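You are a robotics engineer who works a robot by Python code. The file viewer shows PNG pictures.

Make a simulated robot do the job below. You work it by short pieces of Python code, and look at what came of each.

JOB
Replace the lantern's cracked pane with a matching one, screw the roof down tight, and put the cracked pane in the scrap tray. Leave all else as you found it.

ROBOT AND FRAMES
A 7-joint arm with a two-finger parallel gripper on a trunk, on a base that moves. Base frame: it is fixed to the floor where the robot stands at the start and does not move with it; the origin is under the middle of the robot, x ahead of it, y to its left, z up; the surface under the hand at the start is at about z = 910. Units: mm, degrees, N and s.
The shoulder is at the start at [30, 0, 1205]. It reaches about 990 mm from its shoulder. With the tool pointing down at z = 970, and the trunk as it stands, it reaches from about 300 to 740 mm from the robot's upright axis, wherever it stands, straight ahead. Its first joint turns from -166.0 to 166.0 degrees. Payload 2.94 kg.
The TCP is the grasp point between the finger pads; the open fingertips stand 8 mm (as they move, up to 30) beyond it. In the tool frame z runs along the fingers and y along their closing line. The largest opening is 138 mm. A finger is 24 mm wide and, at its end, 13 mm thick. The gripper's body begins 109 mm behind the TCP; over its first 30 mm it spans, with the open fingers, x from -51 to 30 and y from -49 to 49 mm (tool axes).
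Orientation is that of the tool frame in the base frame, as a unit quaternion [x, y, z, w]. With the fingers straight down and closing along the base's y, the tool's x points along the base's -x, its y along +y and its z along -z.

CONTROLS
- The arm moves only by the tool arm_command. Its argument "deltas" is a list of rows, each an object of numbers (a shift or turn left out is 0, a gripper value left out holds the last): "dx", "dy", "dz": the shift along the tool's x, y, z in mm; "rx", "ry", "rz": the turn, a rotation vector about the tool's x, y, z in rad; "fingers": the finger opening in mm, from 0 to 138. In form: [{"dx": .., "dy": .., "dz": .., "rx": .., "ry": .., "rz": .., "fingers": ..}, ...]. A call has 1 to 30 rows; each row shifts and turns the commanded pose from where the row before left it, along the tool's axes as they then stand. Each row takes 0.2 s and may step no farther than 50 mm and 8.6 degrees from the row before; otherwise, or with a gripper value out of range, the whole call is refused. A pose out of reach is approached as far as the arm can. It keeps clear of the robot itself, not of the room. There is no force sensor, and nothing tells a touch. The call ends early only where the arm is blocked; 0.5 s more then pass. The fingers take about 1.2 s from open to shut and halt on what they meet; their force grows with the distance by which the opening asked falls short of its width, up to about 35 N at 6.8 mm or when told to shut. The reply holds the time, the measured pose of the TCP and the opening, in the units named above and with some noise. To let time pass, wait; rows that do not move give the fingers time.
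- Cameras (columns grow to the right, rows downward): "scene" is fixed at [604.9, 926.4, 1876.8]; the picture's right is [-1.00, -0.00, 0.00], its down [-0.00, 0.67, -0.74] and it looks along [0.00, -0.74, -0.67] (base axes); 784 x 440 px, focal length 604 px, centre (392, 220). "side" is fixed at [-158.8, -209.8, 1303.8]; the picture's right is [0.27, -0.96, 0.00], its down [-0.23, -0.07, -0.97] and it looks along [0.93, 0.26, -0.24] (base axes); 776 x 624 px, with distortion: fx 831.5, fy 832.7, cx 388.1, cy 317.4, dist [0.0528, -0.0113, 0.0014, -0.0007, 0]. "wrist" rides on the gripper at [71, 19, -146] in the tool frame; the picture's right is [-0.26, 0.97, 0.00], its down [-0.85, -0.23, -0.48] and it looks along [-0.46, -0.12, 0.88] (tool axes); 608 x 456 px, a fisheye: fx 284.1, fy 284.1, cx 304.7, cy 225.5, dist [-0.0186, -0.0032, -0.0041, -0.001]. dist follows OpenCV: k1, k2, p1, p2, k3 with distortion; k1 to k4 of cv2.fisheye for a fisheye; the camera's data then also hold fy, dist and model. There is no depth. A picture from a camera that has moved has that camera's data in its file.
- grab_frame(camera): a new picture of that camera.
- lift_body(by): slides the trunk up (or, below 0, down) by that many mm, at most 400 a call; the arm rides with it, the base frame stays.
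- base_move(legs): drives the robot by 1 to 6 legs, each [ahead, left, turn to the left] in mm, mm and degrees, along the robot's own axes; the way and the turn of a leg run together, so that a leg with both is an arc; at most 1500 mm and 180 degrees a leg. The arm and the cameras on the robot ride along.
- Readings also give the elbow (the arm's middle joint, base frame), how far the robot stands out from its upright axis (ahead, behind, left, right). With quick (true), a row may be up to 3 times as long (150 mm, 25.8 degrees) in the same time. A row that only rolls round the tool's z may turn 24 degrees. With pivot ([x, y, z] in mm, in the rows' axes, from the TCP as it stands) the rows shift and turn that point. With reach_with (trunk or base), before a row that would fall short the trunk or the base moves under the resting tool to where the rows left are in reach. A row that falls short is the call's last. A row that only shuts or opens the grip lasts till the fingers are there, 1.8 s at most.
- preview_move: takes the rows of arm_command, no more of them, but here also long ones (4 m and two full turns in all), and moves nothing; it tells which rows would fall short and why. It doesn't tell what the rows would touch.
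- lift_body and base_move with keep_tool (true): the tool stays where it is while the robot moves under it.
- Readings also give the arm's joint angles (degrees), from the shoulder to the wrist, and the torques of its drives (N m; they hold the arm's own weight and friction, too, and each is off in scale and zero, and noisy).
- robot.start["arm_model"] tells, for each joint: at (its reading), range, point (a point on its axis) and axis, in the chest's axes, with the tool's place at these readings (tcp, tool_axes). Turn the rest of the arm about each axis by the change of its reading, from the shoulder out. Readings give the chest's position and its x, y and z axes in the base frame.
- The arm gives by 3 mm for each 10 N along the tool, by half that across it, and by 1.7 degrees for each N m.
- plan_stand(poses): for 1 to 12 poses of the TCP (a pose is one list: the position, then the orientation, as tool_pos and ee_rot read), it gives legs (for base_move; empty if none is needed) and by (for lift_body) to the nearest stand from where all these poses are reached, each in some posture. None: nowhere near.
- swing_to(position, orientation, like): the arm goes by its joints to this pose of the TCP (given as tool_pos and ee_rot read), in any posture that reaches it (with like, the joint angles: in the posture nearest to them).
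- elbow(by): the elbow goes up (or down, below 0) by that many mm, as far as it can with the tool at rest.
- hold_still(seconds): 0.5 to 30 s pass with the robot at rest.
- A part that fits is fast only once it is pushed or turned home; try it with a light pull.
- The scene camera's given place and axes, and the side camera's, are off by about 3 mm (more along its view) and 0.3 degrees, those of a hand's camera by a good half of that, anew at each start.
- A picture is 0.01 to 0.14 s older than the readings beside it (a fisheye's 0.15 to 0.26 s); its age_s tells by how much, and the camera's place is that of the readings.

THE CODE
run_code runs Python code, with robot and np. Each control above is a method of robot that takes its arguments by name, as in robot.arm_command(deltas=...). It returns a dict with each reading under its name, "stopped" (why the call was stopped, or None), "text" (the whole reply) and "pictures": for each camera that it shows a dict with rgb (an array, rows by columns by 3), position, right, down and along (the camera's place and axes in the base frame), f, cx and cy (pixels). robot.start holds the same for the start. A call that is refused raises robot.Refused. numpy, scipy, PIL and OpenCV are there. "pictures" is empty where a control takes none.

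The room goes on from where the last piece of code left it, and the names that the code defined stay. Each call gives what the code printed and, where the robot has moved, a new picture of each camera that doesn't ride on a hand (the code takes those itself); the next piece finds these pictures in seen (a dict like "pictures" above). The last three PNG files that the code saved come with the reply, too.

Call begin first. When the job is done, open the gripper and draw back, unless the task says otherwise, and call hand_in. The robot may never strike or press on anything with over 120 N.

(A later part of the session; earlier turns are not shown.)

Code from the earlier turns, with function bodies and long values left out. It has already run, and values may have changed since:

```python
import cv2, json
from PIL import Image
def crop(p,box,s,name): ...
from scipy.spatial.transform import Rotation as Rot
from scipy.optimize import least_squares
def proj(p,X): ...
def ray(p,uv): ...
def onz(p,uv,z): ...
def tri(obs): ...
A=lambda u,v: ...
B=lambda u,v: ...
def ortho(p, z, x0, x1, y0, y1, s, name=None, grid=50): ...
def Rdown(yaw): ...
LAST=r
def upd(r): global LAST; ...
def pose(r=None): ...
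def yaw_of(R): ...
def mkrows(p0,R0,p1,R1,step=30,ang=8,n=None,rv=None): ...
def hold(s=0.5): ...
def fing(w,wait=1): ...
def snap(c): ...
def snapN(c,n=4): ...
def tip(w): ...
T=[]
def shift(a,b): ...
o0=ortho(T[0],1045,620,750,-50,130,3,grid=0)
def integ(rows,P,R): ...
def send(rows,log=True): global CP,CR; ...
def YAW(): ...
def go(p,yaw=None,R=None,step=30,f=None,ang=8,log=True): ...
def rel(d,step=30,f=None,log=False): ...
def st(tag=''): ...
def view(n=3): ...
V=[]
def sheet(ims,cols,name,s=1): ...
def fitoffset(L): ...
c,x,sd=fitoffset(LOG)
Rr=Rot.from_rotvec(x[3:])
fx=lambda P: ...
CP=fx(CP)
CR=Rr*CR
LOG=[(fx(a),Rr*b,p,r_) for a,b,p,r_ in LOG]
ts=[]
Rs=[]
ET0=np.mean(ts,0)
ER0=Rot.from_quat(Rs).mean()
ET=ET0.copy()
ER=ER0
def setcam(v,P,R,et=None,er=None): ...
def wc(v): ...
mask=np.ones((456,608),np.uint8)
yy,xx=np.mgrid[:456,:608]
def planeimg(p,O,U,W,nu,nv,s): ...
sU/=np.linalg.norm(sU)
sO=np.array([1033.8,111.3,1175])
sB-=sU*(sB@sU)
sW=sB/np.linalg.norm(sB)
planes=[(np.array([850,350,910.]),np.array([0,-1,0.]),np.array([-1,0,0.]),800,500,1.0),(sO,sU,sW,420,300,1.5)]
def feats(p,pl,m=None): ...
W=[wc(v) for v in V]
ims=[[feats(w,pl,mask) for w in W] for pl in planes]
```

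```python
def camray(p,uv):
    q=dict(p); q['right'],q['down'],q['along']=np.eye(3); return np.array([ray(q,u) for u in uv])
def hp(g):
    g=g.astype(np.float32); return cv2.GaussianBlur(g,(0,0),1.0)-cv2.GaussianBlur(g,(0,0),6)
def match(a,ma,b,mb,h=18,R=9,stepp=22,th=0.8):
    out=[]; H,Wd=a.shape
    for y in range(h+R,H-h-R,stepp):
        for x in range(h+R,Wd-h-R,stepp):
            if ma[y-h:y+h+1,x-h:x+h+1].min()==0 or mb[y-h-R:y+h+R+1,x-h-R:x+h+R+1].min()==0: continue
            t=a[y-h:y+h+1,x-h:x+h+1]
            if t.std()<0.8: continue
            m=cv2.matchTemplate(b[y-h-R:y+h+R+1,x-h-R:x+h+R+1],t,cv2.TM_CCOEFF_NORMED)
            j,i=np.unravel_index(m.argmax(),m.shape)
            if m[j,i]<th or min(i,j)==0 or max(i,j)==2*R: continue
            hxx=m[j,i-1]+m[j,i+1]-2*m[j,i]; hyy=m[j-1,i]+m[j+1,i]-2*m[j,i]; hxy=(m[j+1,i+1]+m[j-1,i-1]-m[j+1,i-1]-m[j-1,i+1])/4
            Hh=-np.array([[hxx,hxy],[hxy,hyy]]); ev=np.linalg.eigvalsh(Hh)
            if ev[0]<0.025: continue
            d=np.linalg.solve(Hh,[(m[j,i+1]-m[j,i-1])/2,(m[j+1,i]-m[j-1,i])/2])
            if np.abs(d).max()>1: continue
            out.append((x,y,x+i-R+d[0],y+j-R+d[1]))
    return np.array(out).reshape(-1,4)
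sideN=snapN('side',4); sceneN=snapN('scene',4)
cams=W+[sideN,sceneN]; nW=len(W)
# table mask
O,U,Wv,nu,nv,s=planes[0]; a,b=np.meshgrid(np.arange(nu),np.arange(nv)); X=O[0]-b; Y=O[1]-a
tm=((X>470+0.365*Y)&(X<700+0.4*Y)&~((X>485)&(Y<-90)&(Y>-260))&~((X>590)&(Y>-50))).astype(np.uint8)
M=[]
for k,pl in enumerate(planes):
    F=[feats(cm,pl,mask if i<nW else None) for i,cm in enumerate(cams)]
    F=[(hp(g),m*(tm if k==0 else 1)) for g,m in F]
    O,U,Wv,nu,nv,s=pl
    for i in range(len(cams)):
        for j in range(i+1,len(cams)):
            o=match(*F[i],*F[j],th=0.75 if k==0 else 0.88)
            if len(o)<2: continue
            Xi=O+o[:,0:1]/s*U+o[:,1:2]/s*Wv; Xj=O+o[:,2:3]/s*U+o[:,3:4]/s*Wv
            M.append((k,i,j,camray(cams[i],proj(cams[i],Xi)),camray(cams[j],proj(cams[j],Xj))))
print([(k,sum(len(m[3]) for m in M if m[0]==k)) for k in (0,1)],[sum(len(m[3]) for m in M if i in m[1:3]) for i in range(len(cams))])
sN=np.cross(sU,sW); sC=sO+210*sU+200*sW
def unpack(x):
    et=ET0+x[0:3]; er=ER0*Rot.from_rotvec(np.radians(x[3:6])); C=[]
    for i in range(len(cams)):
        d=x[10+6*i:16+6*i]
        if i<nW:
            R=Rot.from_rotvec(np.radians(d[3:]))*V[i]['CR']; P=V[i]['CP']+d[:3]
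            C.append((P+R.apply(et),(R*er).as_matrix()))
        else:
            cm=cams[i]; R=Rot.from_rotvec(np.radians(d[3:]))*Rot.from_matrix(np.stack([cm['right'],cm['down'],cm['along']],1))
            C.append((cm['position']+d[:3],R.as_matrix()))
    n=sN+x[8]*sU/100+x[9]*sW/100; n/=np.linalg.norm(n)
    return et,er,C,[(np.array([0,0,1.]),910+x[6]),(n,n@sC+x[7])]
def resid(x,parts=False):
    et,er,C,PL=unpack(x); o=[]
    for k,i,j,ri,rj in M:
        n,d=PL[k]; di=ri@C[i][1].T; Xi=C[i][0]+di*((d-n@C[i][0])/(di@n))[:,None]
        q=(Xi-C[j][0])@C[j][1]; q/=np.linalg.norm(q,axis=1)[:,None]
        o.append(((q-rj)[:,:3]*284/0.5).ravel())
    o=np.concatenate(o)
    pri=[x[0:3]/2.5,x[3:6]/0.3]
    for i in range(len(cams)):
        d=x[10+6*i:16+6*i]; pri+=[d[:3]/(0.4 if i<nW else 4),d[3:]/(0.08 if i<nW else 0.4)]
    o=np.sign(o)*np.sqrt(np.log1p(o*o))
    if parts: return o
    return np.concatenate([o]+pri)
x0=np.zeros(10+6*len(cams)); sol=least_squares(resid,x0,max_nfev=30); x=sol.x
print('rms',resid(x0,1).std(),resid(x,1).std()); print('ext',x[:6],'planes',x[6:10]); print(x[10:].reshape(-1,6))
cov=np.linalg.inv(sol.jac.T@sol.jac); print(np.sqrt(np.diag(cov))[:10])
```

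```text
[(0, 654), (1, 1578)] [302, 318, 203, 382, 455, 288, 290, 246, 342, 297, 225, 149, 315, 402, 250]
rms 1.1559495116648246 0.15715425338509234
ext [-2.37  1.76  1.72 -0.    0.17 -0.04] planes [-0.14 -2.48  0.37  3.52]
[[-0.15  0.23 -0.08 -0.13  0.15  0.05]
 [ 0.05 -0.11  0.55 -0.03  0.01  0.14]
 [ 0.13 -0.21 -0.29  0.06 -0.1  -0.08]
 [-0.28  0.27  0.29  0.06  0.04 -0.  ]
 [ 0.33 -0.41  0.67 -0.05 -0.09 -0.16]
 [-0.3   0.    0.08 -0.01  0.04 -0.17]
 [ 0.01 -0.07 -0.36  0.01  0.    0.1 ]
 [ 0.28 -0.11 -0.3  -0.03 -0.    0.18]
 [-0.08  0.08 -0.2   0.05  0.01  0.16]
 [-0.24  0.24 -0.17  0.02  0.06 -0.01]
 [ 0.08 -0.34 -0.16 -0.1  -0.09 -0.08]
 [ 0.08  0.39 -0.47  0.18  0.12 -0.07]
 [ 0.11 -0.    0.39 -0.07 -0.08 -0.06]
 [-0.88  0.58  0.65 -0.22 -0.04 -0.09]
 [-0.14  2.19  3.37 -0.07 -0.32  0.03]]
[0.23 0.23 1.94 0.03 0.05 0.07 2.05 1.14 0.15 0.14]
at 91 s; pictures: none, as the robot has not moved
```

```python
ET,ER,C,PL=unpack(x); XBA=x.copy()
def withpose(v,c):
    q=dict(v); q['position']=c[0]; q['right'],q['down'],q['along']=c[1].T; return q
WB=[withpose(V[i],C[i]) for i in range(nW)]
CS=C[nW]; CC=C[nW+1]
def side(n=3): return withpose(snapN('side',n),CS)
def scene(n=3): return withpose(snapN('scene',n),CC)
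S0=withpose(sideN,CS); C0=withpose(sceneN,CC)
def otile(p,c,z,h=20,s=8,marks=(),lab=''):
    im=ortho(p,z,c[0]-h,c[0]+h,c[1]-h,c[1]+h,s,grid=0)
    n=im.shape[0]; cv2.line(im,(n//2,0),(n//2,n),(0,255,255),1); cv2.line(im,(0,n//2),(n,n//2),(0,255,255),1)
    for r_ in marks: cv2.circle(im,(n//2,n//2),int(r_*s),(0,255,0),1)
    cv2.putText(im,lab,(3,15),0,.5,(255,255,255),1)
    return im
sheet([otile(WB[i],(657,111.5),1049,marks=(12,),lab=str(i),s=7) for i in range(9)]+[otile(C0,(657,111.5),1049,marks=(12,),s=7)]+[otile(WB[i],(710.5,-29),1049,marks=(12,),lab=str(i),s=7) for i in (0,1,2,3,4,5,6,7,9)]+[otile(C0,(710.5,-29),1049,marks=(12,),s=7)],5,'a.png')
crop(S0,(285,300,470,400),8,'b.png')
```

```text
at 91 s; pictures: a.png, b.png
```

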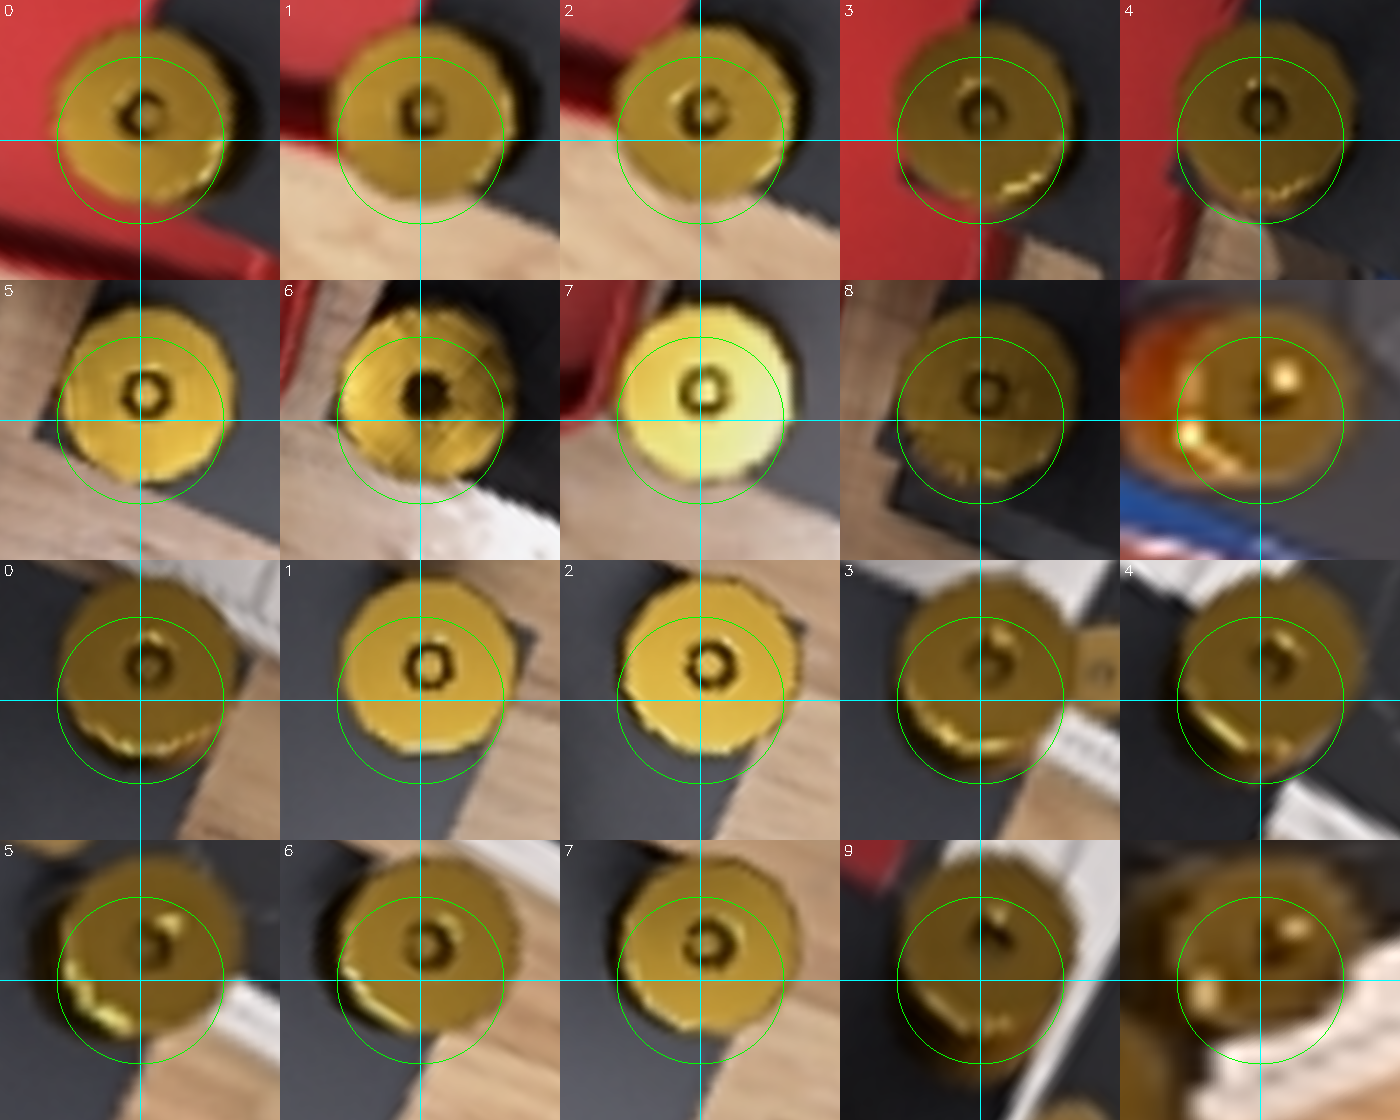

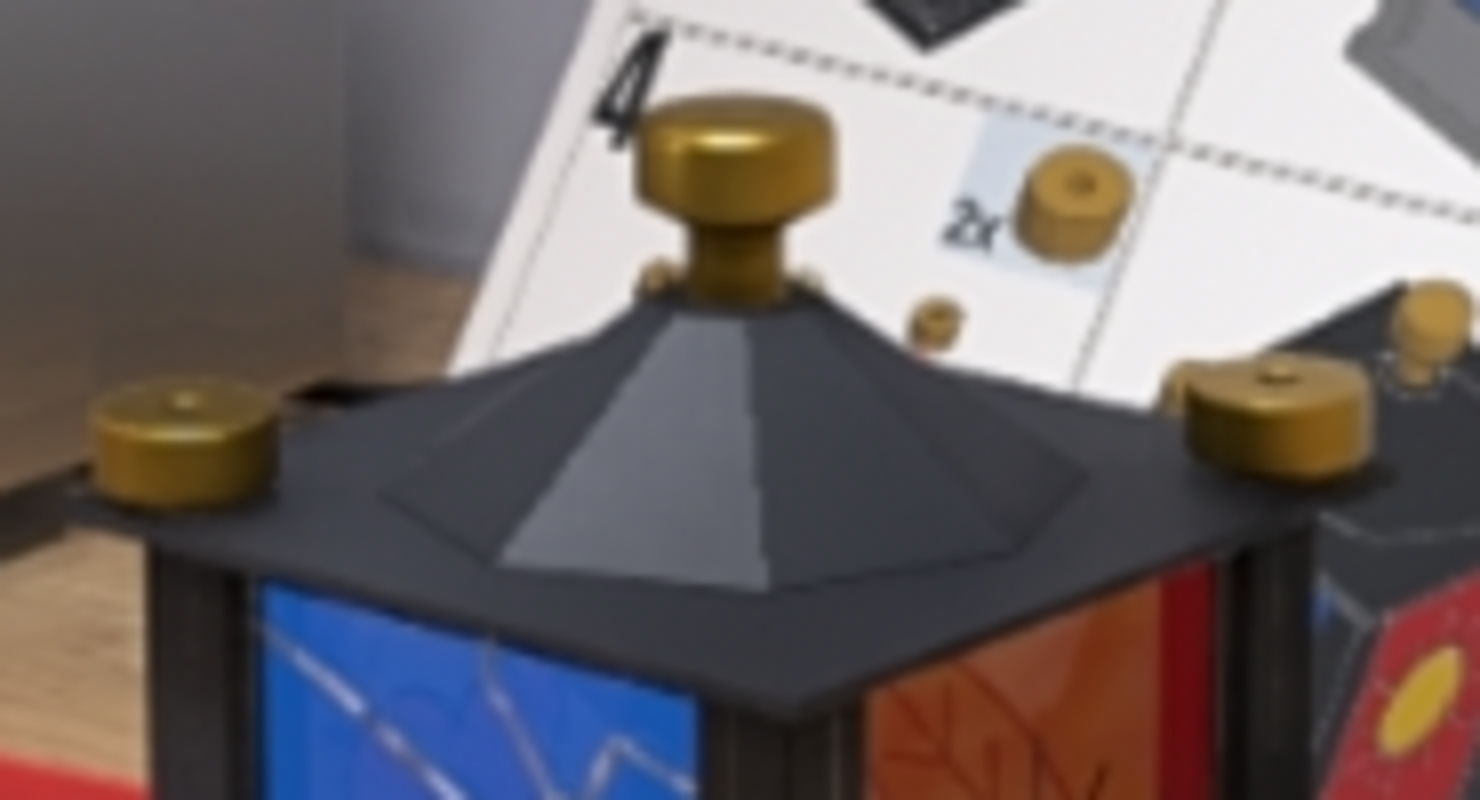

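```python
def t2w(c,z,u,v,h=20,s=7): return np.array([c[0]+h-(v+.5)/s,c[1]+h-(u+.5)/s,z])
Lo={0:(143,116),1:(142,114),2:(144,113),3:(142,112),4:(143,110),5:(147,115),6:(146,115),7:(144,112),8:(146,113)}
Ro={0:(149,104),1:(149,105),2:(150,105),3:(150,102),4:(151,100),5:(151,104),6:(149,104),7:(149,104)}
sp=lambda u,v:(285+(u+.5)/8-.5,300+(v+.5)/8-.5)
obsL=[(WB[i],proj(WB[i],t2w((657,111.5),1049,*uv))[0]) for i,uv in Lo.items()]
obsR=[(WB[i],proj(WB[i],t2w((710.5,-29),1049,*uv))[0]) for i,uv in Ro.items()]
print(tri(obsL),tri(obsL+[(S0,sp(184,402))]*3))
print(tri(obsR),tri(obsR+[(S0,sp(1279,377))]*3))
NL=tri(obsL+[(S0,sp(184,402))]*3)[0]; NR=tri(obsR+[(S0,sp(1279,377))]*3)[0]
LC=(NL+NR)/2; LA=np.degrees(np.arctan2(*(NL-NR)[[1,0]]))-135; print(LC,LA,np.linalg.norm(NL-NR))
def lw(a,b,z):
    t=np.radians(LA); return np.array([LC[0]+a*np.cos(t)-b*np.sin(t),LC[1]+a*np.sin(t)+b*np.cos(t),z])
def zoom(p,c,h=50,s=8,pts=(),lines=(),w=None):
    u,v=proj(p,c)[0]; w=w or h; u0=int(u-w); v0=int(v-h)
    M=np.array([[s,0,(-u0+.5)*s-.5],[0,s,(-v0+.5)*s-.5]],float)
    im=cv2.warpAffine(p['rgb'],M,(int(2*w*s),int(2*h*s)),flags=cv2.INTER_CUBIC)
    f=lambda X:tuple(int(round(t*16)) for t in (M@np.r_[proj(p,X)[0],1]))
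    for X in pts: cv2.circle(im,f(X),2*16,(0,255,0),-1,cv2.LINE_AA,4)
    for L in lines:
        for a,b in zip(L[:-1],L[1:]): cv2.line(im,f(a),f(b),(0,255,255),1,cv2.LINE_AA,4)
    zoom.M=M
    return im
def circ(c,r,z=None,n=36):
    z=c[2] if z is None else z
    return [np.array([c[0]+r*np.cos(t),c[1]+r*np.sin(t),z]) for t in np.linspace(0,2*np.pi,n+1)]
def save(im,name): Image.fromarray(im).save(name)
sq=lambda h,z:[lw(h,h,z),lw(h,-h,z),lw(-h,-h,z),lw(-h,h,z),lw(h,h,z)]
save(zoom(S0,lw(0,0,1050),55,8,w=95,lines=[circ(NL,12.7),circ(NL,12.7,NL[2]-12),circ(NR,12.7),circ(NR,12.7,NR[2]-12),sq(65,NL[2]-12),circ(LC,13,1087),circ(LC,13,1076)]),'a.png')
go([NL[0]-20,NL[1],1200],0,f=40); go([NL[0],NL[1],1100],0); hold(.5); st()
def fingl(P,R,w,zt=None):
    zt=tip(w) if zt is None else zt; L=[]
    for sg in (1,-1):
        L.append([P+R.apply(q) for q in [(12,sg*w/2,zt-30),(12,sg*w/2,zt),(-12,sg*w/2,zt),(-12,sg*w/2,zt-30)]])
    return L
s=side(); v=wc(view())
sheet([zoom(s,CP-[0,0,30],50,8,lines=fingl(CP,CR,40)),zoom(v,CP-[0,0,30],50,8,lines=fingl(CP,CR,40)+[circ(NL,12.7)])],2,'b.png')
```

```text
(array([ 660.7 ,  110.67, 1049.78]), array([-0.3,  0.3,  0. , -0. ,  0.1,  0.2, -0.2, -0. , -0.4, -0.1,  0.3, -0.2, -0.1, -0.2,  0. ,  0.3,  0. , -0.1])) (array([ 660.68,  110.7 , 1049.98]), array([-0.3,  0.4,  0. ,  0.1,  0.1,  0.3, -0.2,  0. , -0.3, -0.1,  0.2, -0.2, -0.2, -0.2, -0. ,  0.4,  0. , -0.1,  0.2,  0.1,  0.2,  0.1,  0.2,  0.1]))
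(array([ 715.5 ,  -30.31, 1049.52]), array([-0.1,  0.1, -0.1,  0. , -0.2,  0. ,  0.1, -0.1, -0.2, -0.3,  0. ,  0. ,  0.1,  0.2,  0.1,  0.1])) (array([ 715.46,  -30.29, 1049.83]), array([-0.1,  0.2, -0.2,  0.1, -0.1,  0. ,  0. ,  0. , -0.2, -0.1,  0.1,  0.1,  0.1,  0.3,  0.2,  0.1, -0.2,  0.1, -0.2,  0.1, -0.2,  0.1]))
[ 688.07   40.21 1049.91] -23.76595312565219 151.26169145288833
 t 95.1 cmd [ 660.68  110.7  1100.  ] yaw 0.0 err [-0.18 -0.3  -0.2 ] rerr [-0.11  0.11  0.11] g 40.5 q [-3.7, 25.7, -0.4, 93.8, 0.1, 60.7, 3.0] tq [-0.86, -15.33, -0.27, -7.98, -0.04, 0.17, -0.05] chz 1203.9
at 96 s; pictures: scene, side, a.png, b.png
```

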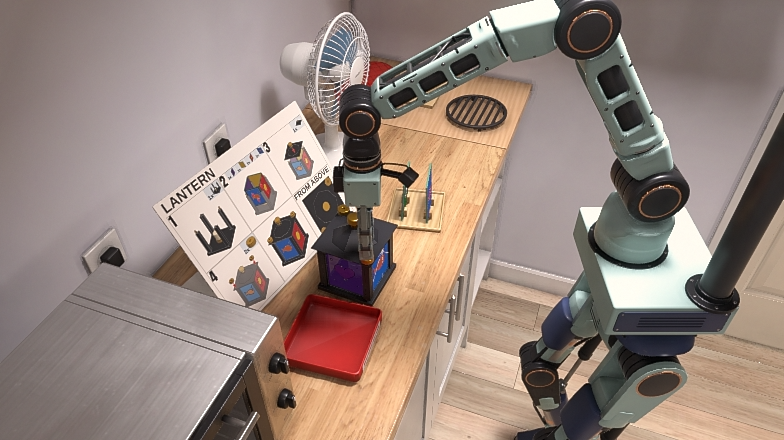

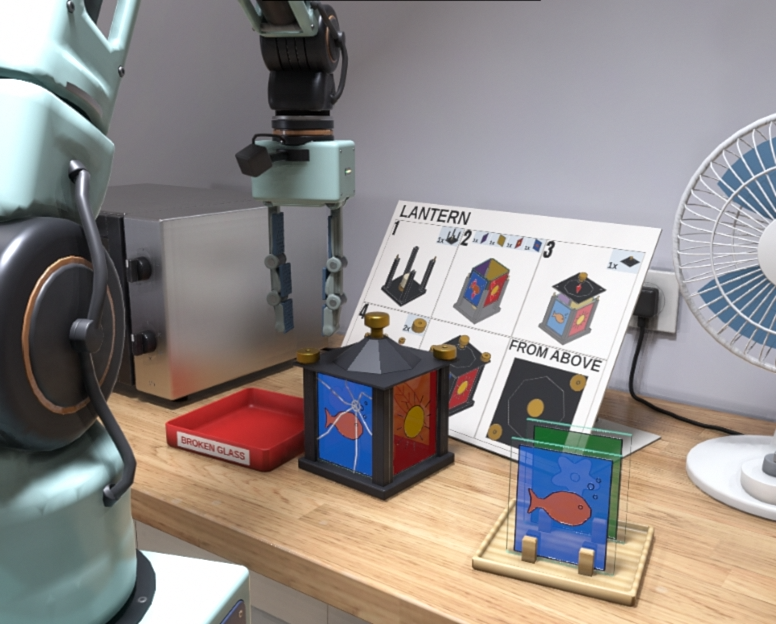

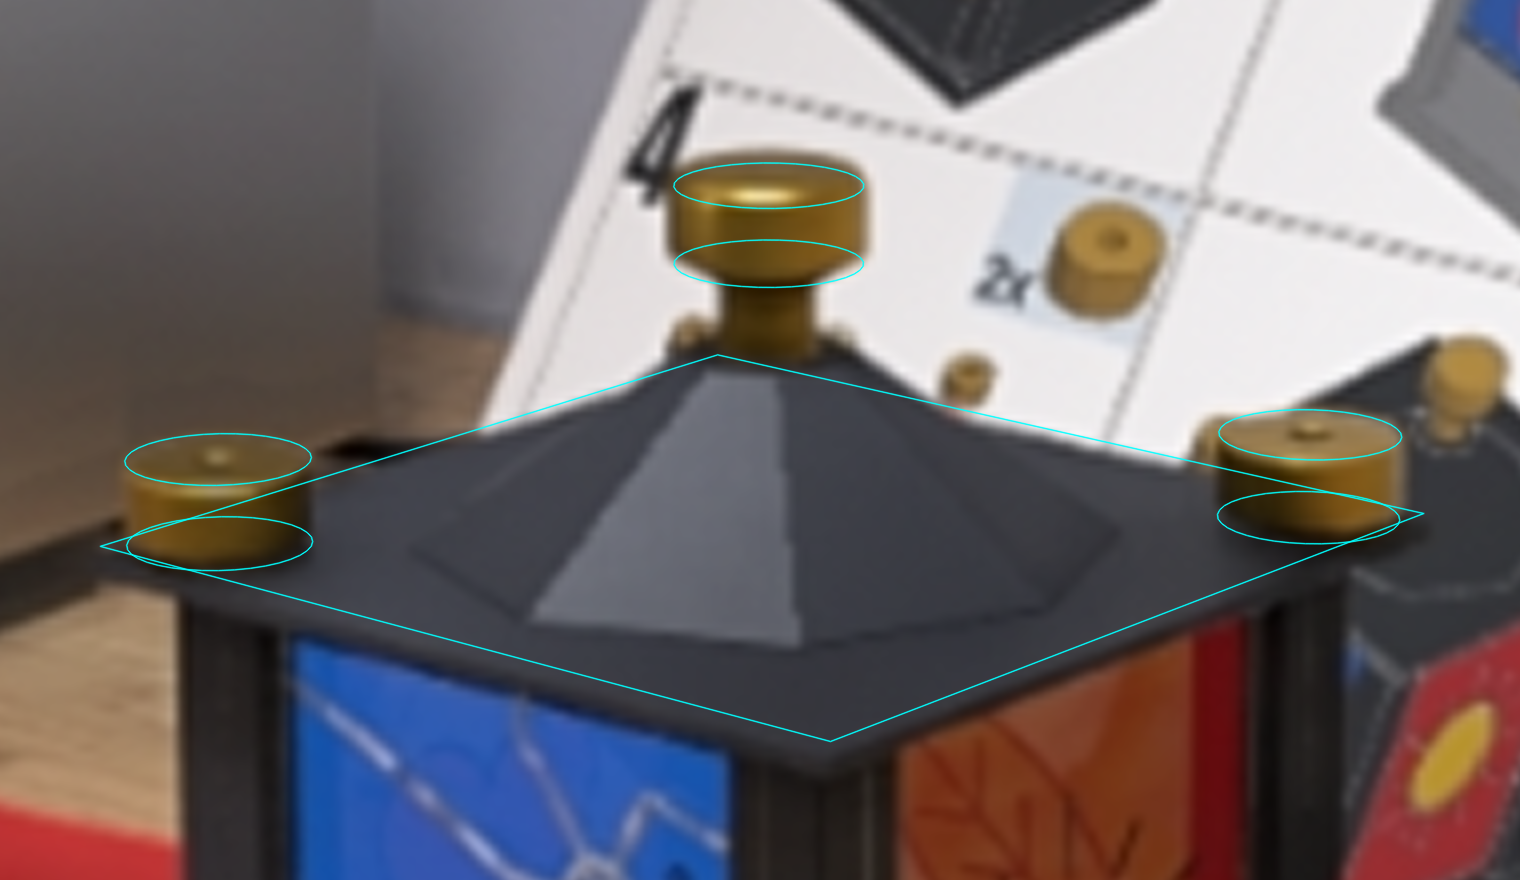

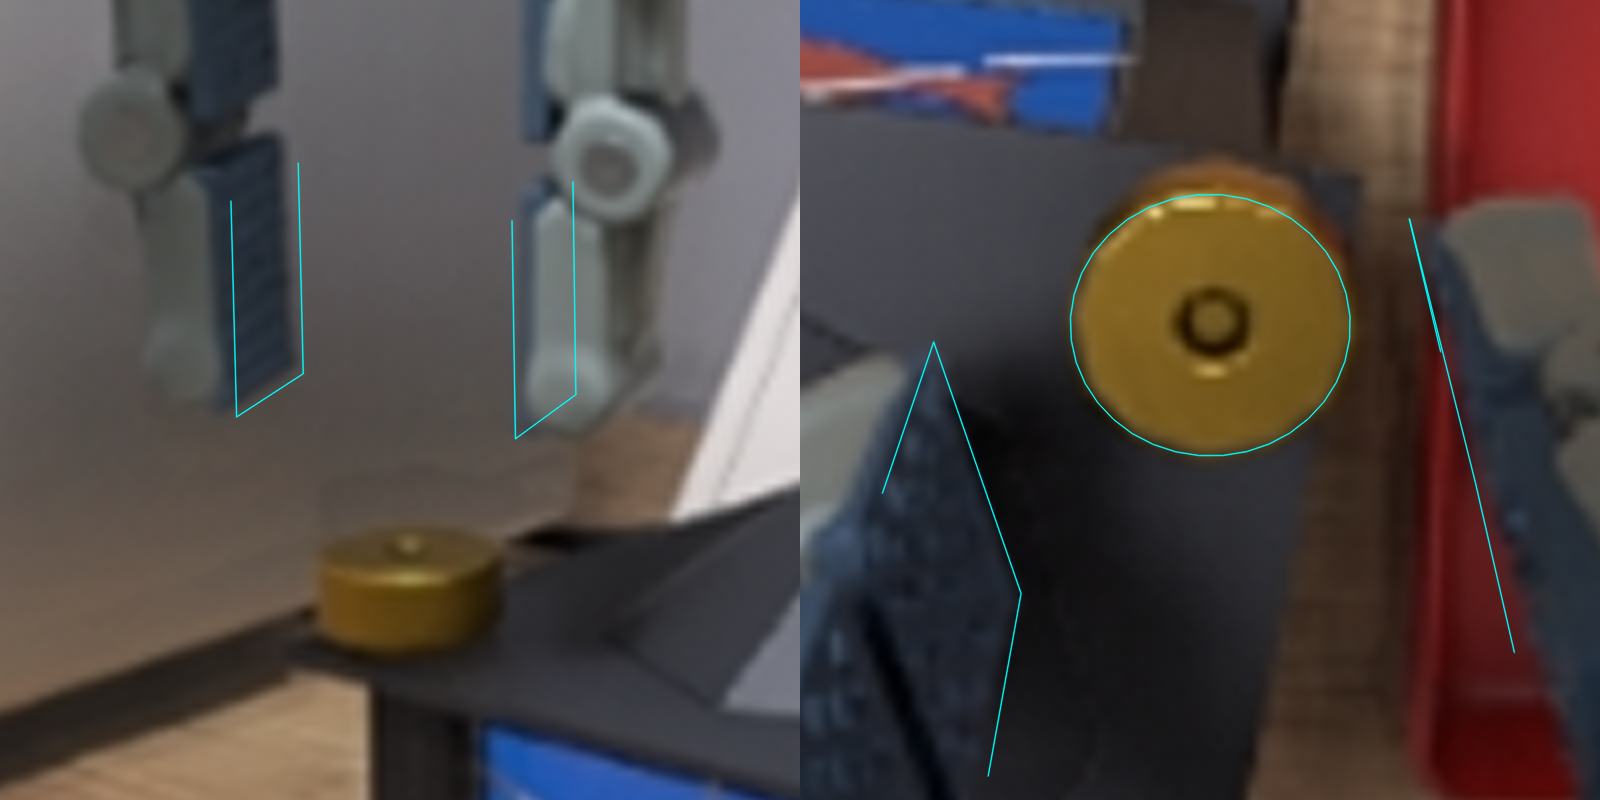

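```python
go([NL[0],NL[1],1100],-69,f=36); go([NL[0],NL[1],1080],-69,step=10); go([NL[0],NL[1],1070.7],-69,step=4); hold(.5); st('down')
a=(side(),wc(view()))
fing(27,1); fing(0,2); st('shut')
b=(side(),wc(view()))
def turn(deg,dz=0,per=8):
    n=int(np.ceil(abs(deg)/per))
    return send([dict(rz=float(-np.radians(deg)/n),dz=float(-dz/n)) for i in range(n)],log=False)
for i in range(3):
    turn(10,0,4); st('turn')
c=(side(),wc(view()))
def nutv(s,v,N): return [zoom(s,lw(0,0,1045),45,5,w=85,lines=[sq(65,1037.9)]),zoom(v,N,45,5,w=60,lines=[sq(65,1037.9),circ(N,12.7)])]
save(np.vstack([np.hstack(nutv(*q,NL)) for q in (a,b,c)]),'a.png')
```

```text
down t 100.1 cmd [ 660.68  110.7  1070.7 ] yaw -69.0 err [-0.88 -1.    0.4 ] rerr [0.04 0.25 0.1 ] g 36.5 q [-13.6, 28.2, -13.6, 96.0, 7.7, 56.9, 66.2] tq [-0.93, -15.45, -1.17, -7.66, -0.03, 0.13, -0.05] chz 1203.9
shut t 102.8 cmd [ 660.68  110.7  1070.7 ] yaw -69.0 err [-0.58 -0.8   0.4 ] rerr [0.06 0.09 0.1 ] g 25.8 q [-13.6, 28.1, -13.6, 96.1, 7.7, 56.8, 66.2] tq [-1.16, -15.29, -1.39, -6.28, -0.14, 0.83, -0.07] chz 1203.9
turn t 104.3 cmd [ 660.68  110.7  1070.7 ] yaw -59.0 err [-0.58 -0.8   0.4 ] rerr [-0.04  0.16 -0.18] g 25.8 q [-12.1, 28.0, -11.6, 96.1, 6.4, 56.7, 57.4] tq [-0.55, -15.36, -0.97, -6.38, -0.25, 0.87, -0.11] chz 1204.4
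turn t 105.1 cmd [ 660.68  110.7  1070.7 ] yaw -49.0 err [-0.58 -0.7   0.4 ] rerr [-0.15 -0.06 -0.44] g 25.8 q [-10.7, 27.8, -9.6, 96.2, 5.2, 56.5, 48.7] tq [-0.3, -15.32, -0.63, -6.18, -0.21, 0.88, -0.11] chz 1204.4
turn t 106.0 cmd [ 660.68  110.7  1070.7 ] yaw -39.0 err [-0.68 -0.7   0.5 ] rerr [-0.29 -0.14 -0.26] g 25.8 q [-9.1, 27.6, -7.5, 96.3, 4.0, 56.2, 39.6] tq [0.3, -15.16, -1.28, -6.08, -0.49, 0.98, -0.08] chz 1204.4
at 107 s; pictures: scene, side, a.png
```

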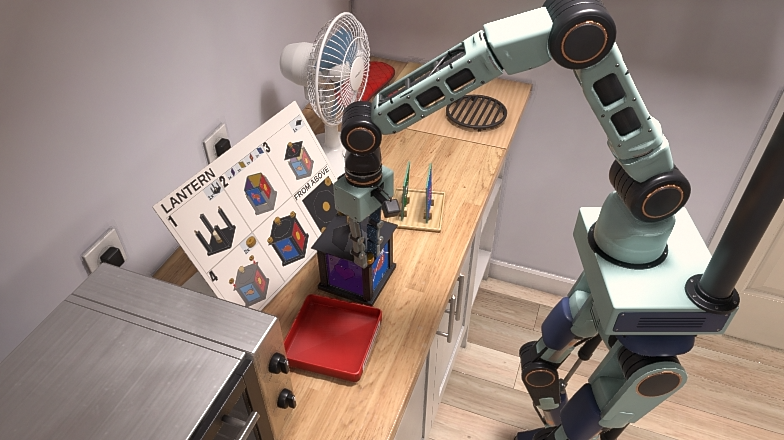

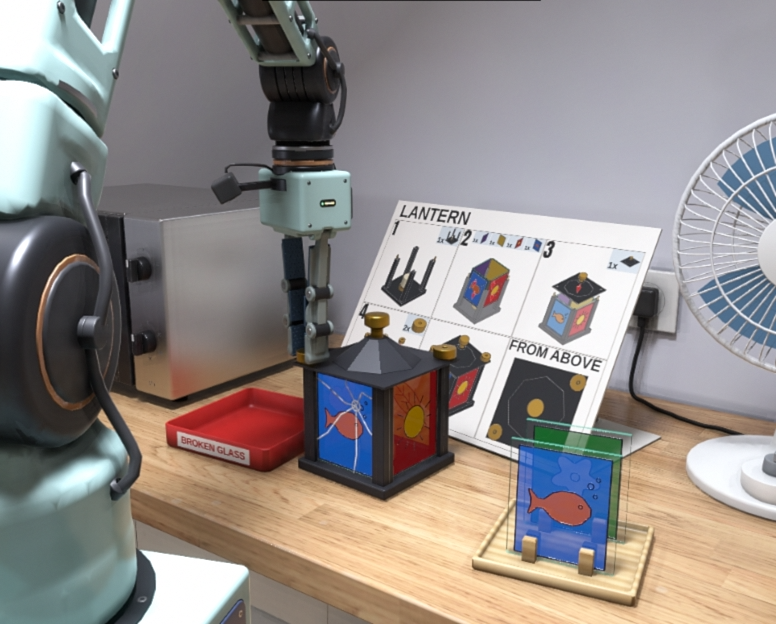

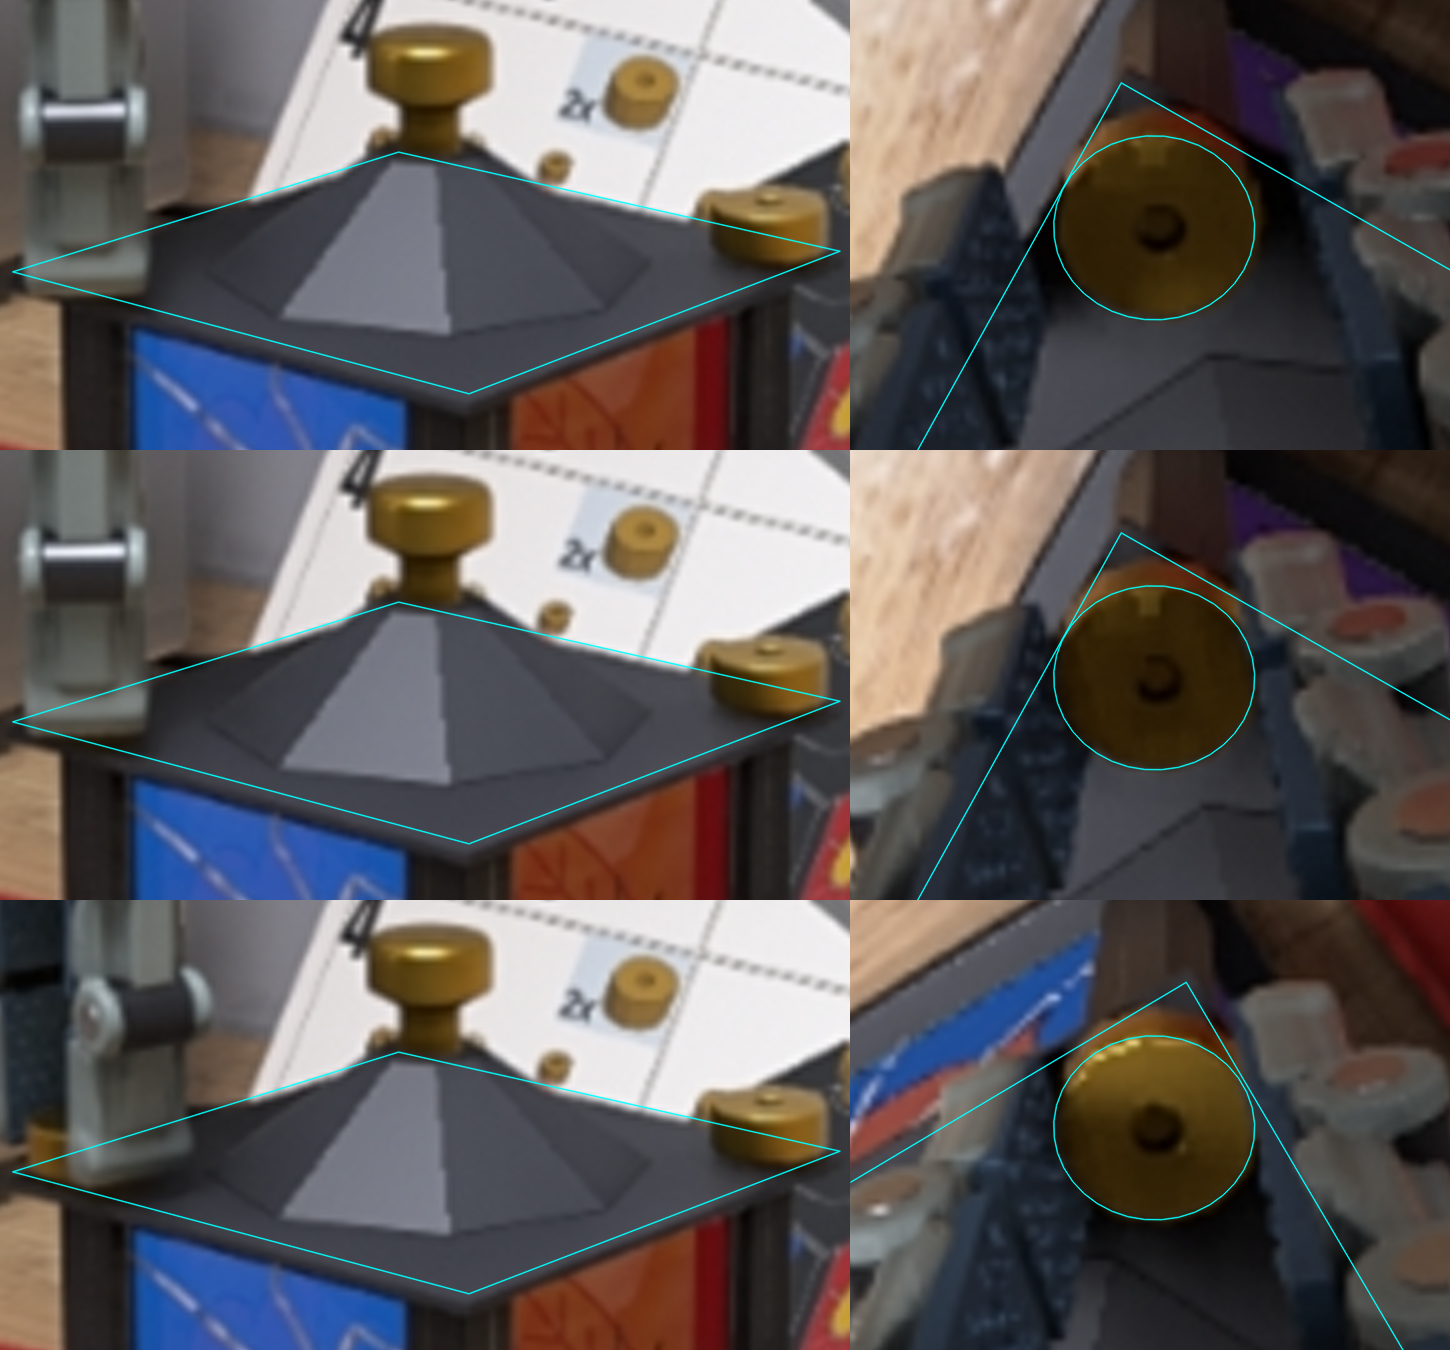

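```python
for i in range(5):
    turn(30,0.1,6); st('turn')
c=(side(),wc(view()))
fing(36,1); rel([0,0,25],step=10); hold(.5); st('up')
d=(side(),wc(view()))
save(np.vstack([np.hstack(nutv(*q,NL)) for q in (c,d)]),'a.png')
def nz(s,N,k=16): return zoom(s,N-[0,0,4],18,k,lines=[circ(N,12.7),circ(N,12.7,1037.9)])
sheet([nz(S0,NL),nz(d[0],NL)],2,'b.png')
```

```text
turn t 108.0 cmd [ 660.68  110.7  1070.8 ] yaw -9.0 err [-0.58 -0.7   0.4 ] rerr [-0.11  0.01 -0.18] g 25.8 q [-4.3, 27.5, -1.2, 96.2, 0.5, 56.4, 12.1] tq [-0.64, -14.51, -0.03, -6.35, -0.05, 1.03, -0.12] chz 1204.4
turn t 109.3 cmd [ 660.68  110.7  1070.9 ] yaw 21.0 err [-0.78 -0.7   0.4 ] rerr [-0.07 -0.25 -0.13] g 25.8 q [0.5, 27.4, 5.1, 96.5, -2.9, 56.0, -15.3] tq [-0.86, -14.86, 0.45, -6.03, 0.02, 1.07, -0.09] chz 1204.4
turn t 110.6 cmd [ 660.68  110.7  1071.  ] yaw 51.0 err [-0.68 -0.7   0.4 ] rerr [ 0.15 -0.05 -0.18] g 25.8 q [5.4, 27.8, 11.4, 96.3, -6.3, 56.4, -42.5] tq [-0.99, -15.01, 0.33, -6.33, -0.13, 1.14, -0.12] chz 1204.4
turn t 111.9 cmd [ 660.68  110.7  1071.1 ] yaw 81.0 err [-0.68 -0.7   0.4 ] rerr [ 0.09  0.07 -0.17] g 25.3 q [10.2, 28.4, 17.8, 96.3, -9.9, 56.8, -69.8] tq [-0.61, -14.12, 1.47, -6.34, 0.09, 1.0, -0.11] chz 1204.4
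turn t 113.2 cmd [ 660.68  110.7  1071.2 ] yaw 111.0 err [-0.68 -0.7   0.4 ] rerr [0.06 0.09 0.19] g 25.3 q [14.9, 29.3, 24.2, 96.2, -13.7, 57.4, -97.0] tq [0.23, -13.33, 0.81, -5.99, -0.4, 0.95, -0.1] chz 1204.4
up t 115.9 cmd [ 660.68  110.7  1096.2 ] yaw 111.0 err [-1.18 -1.   -2.3 ] rerr [0.06 0.09 0.19] g 35.8 q [15.4, 27.4, 24.8, 94.8, -12.7, 60.6, -97.9] tq [-0.95, -14.4, 1.56, -7.88, -0.07, 0.13, -0.07] chz 1204.4
at 116 s; pictures: scene, side, a.png, b.png
```

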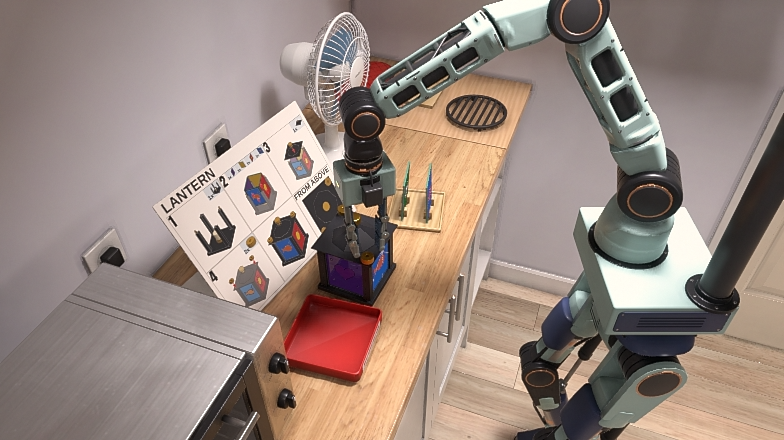

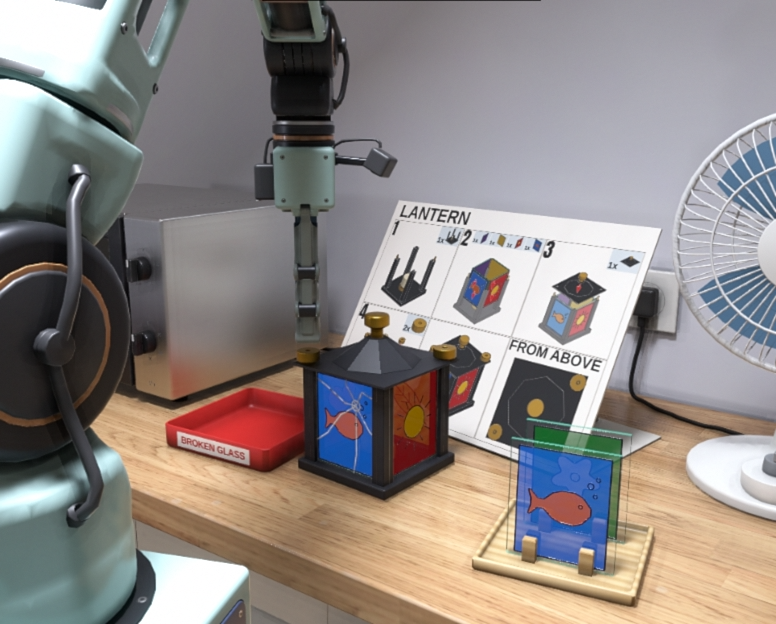

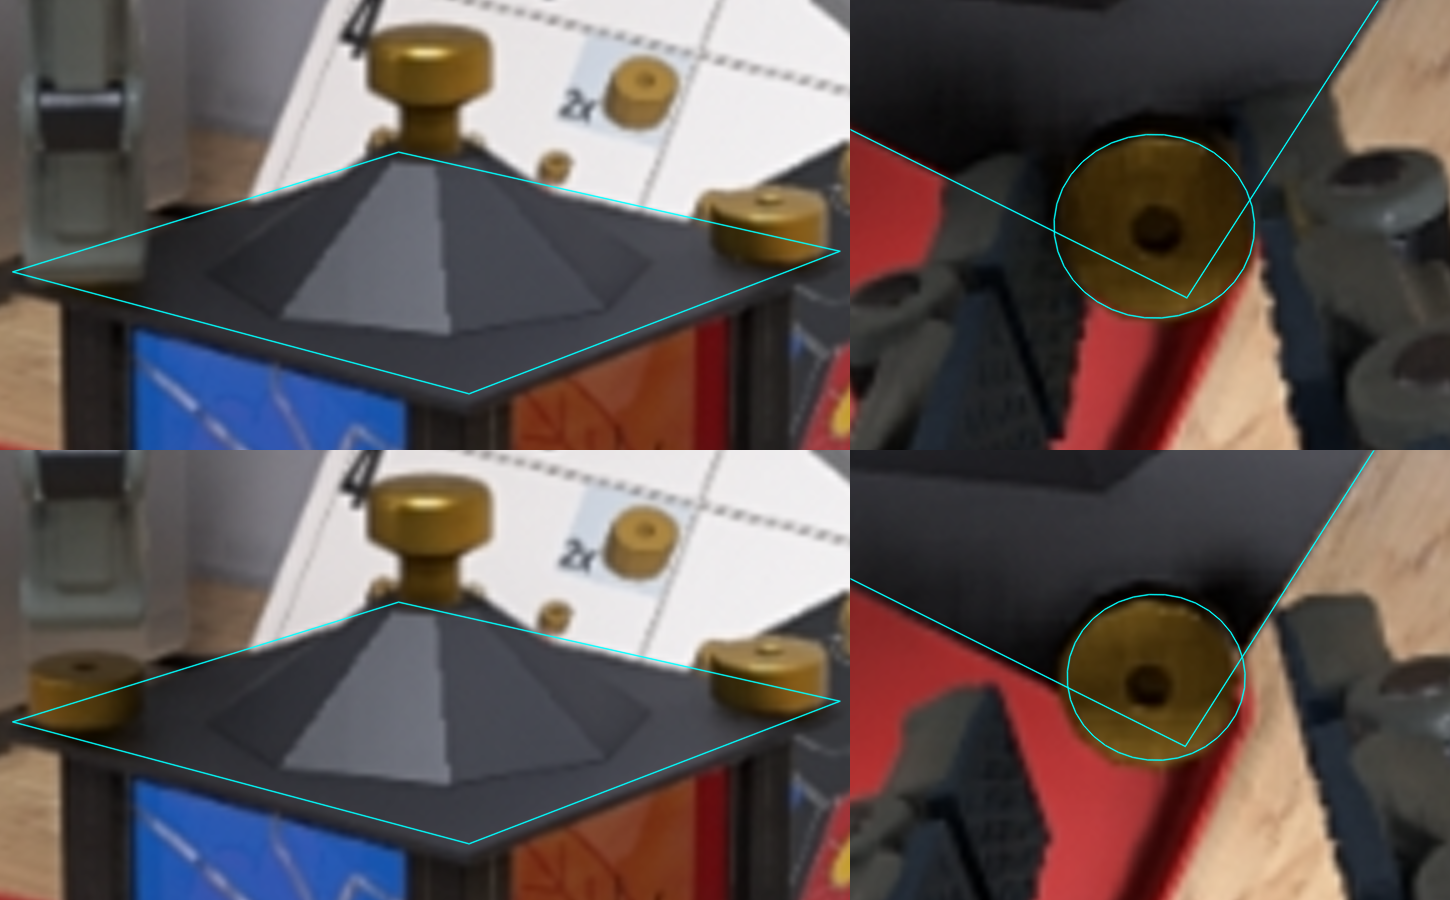

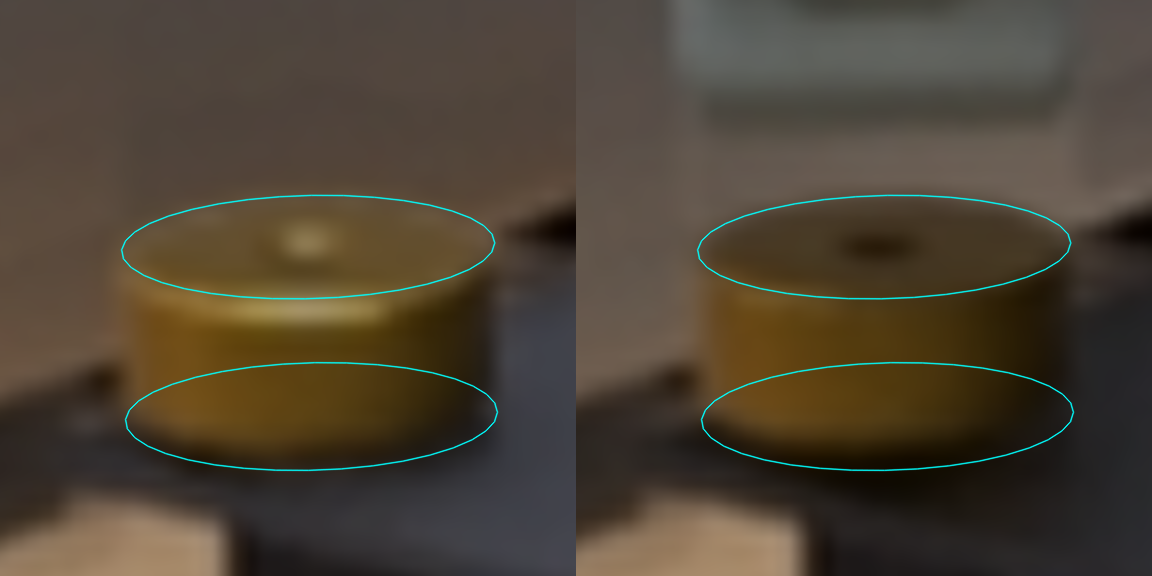

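```python
def obs(N,yaw=-69,z=1125):
    go([N[0],N[1],max(CP[2],1096)],step=10,log=False); go([N[0],N[1],z],yaw); hold(.5)
    return side(6),wc(view(5))
def stroke(N,z,y0,y1,dz=0,per=8,op=34,force=0):
    go([N[0],N[1],max(CP[2],1096)],y0,f=op); go([N[0],N[1],z+6],y0,step=10); go([N[0],N[1],z],y0,step=3)
    fing(27.5,0); fing(force,1); st('grip')
    turn(y1-y0,dz,per); st('end ')
def letgo(op=34):
    fing(op,1); rel([0,0,25],step=8)
OL=[obs(NL)]
for k in range(2):
    stroke(NL,1071.2+0.5*k,-69,111,0.5); letgo(); OL.append(obs(NL))
def nw(v,N,k=12): return zoom(v,N,24,k,lines=[circ(N,12.7)])
save(np.vstack([np.hstack([nz(o[0],NL) for o in OL]),np.hstack([nw(o[1],NL) for o in OL])]),'a.png')
```

```text
grip t 127.7 cmd [ 660.68  110.7  1071.2 ] yaw -69.0 err [-0.28  0.8  -0.5 ] rerr [-0.29 -0.22  0.19] g 25.5 q [-11.1, 27.6, -10.0, 96.5, 5.3, 56.2, 68.1] tq [0.09, -15.08, -1.85, -6.18, -0.49, 0.73, -0.08] chz 1204.4
end  t 132.7 cmd [ 660.68  110.7  1071.7 ] yaw 111.0 err [-0.18  0.4  -0.5 ] rerr [ 0.09 -0.06 -0.06] g 25.5 q [17.4, 29.8, 27.5, 96.3, -15.7, 57.6, -95.6] tq [0.27, -13.21, 1.1, -5.72, -0.32, 0.99, -0.06] chz 1204.4
grip t 146.0 cmd [ 660.68  110.7  1071.7 ] yaw -69.0 err [-0.68 -0.5  -1.9 ] rerr [ 0.16  0.03 -0.06] g 25.5 q [-8.8, 27.5, -7.2, 96.3, 4.2, 56.3, 69.0] tq [-0.62, -14.84, -1.11, -6.72, -0.27, 0.89, -0.06] chz 1204.4
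end  t 151.0 cmd [ 660.68  110.7  1072.2 ] yaw 111.0 err [-0.68 -0.6  -2.  ] rerr [ 0.19 -0.13  0.19] g 25.5 q [20.4, 30.6, 31.6, 96.4, -18.2, 58.0, -93.7] tq [0.42, -13.01, 1.18, -5.51, -0.48, 1.01, -0.09] chz 1204.8
at 160 s; pictures: scene, side, a.png
```

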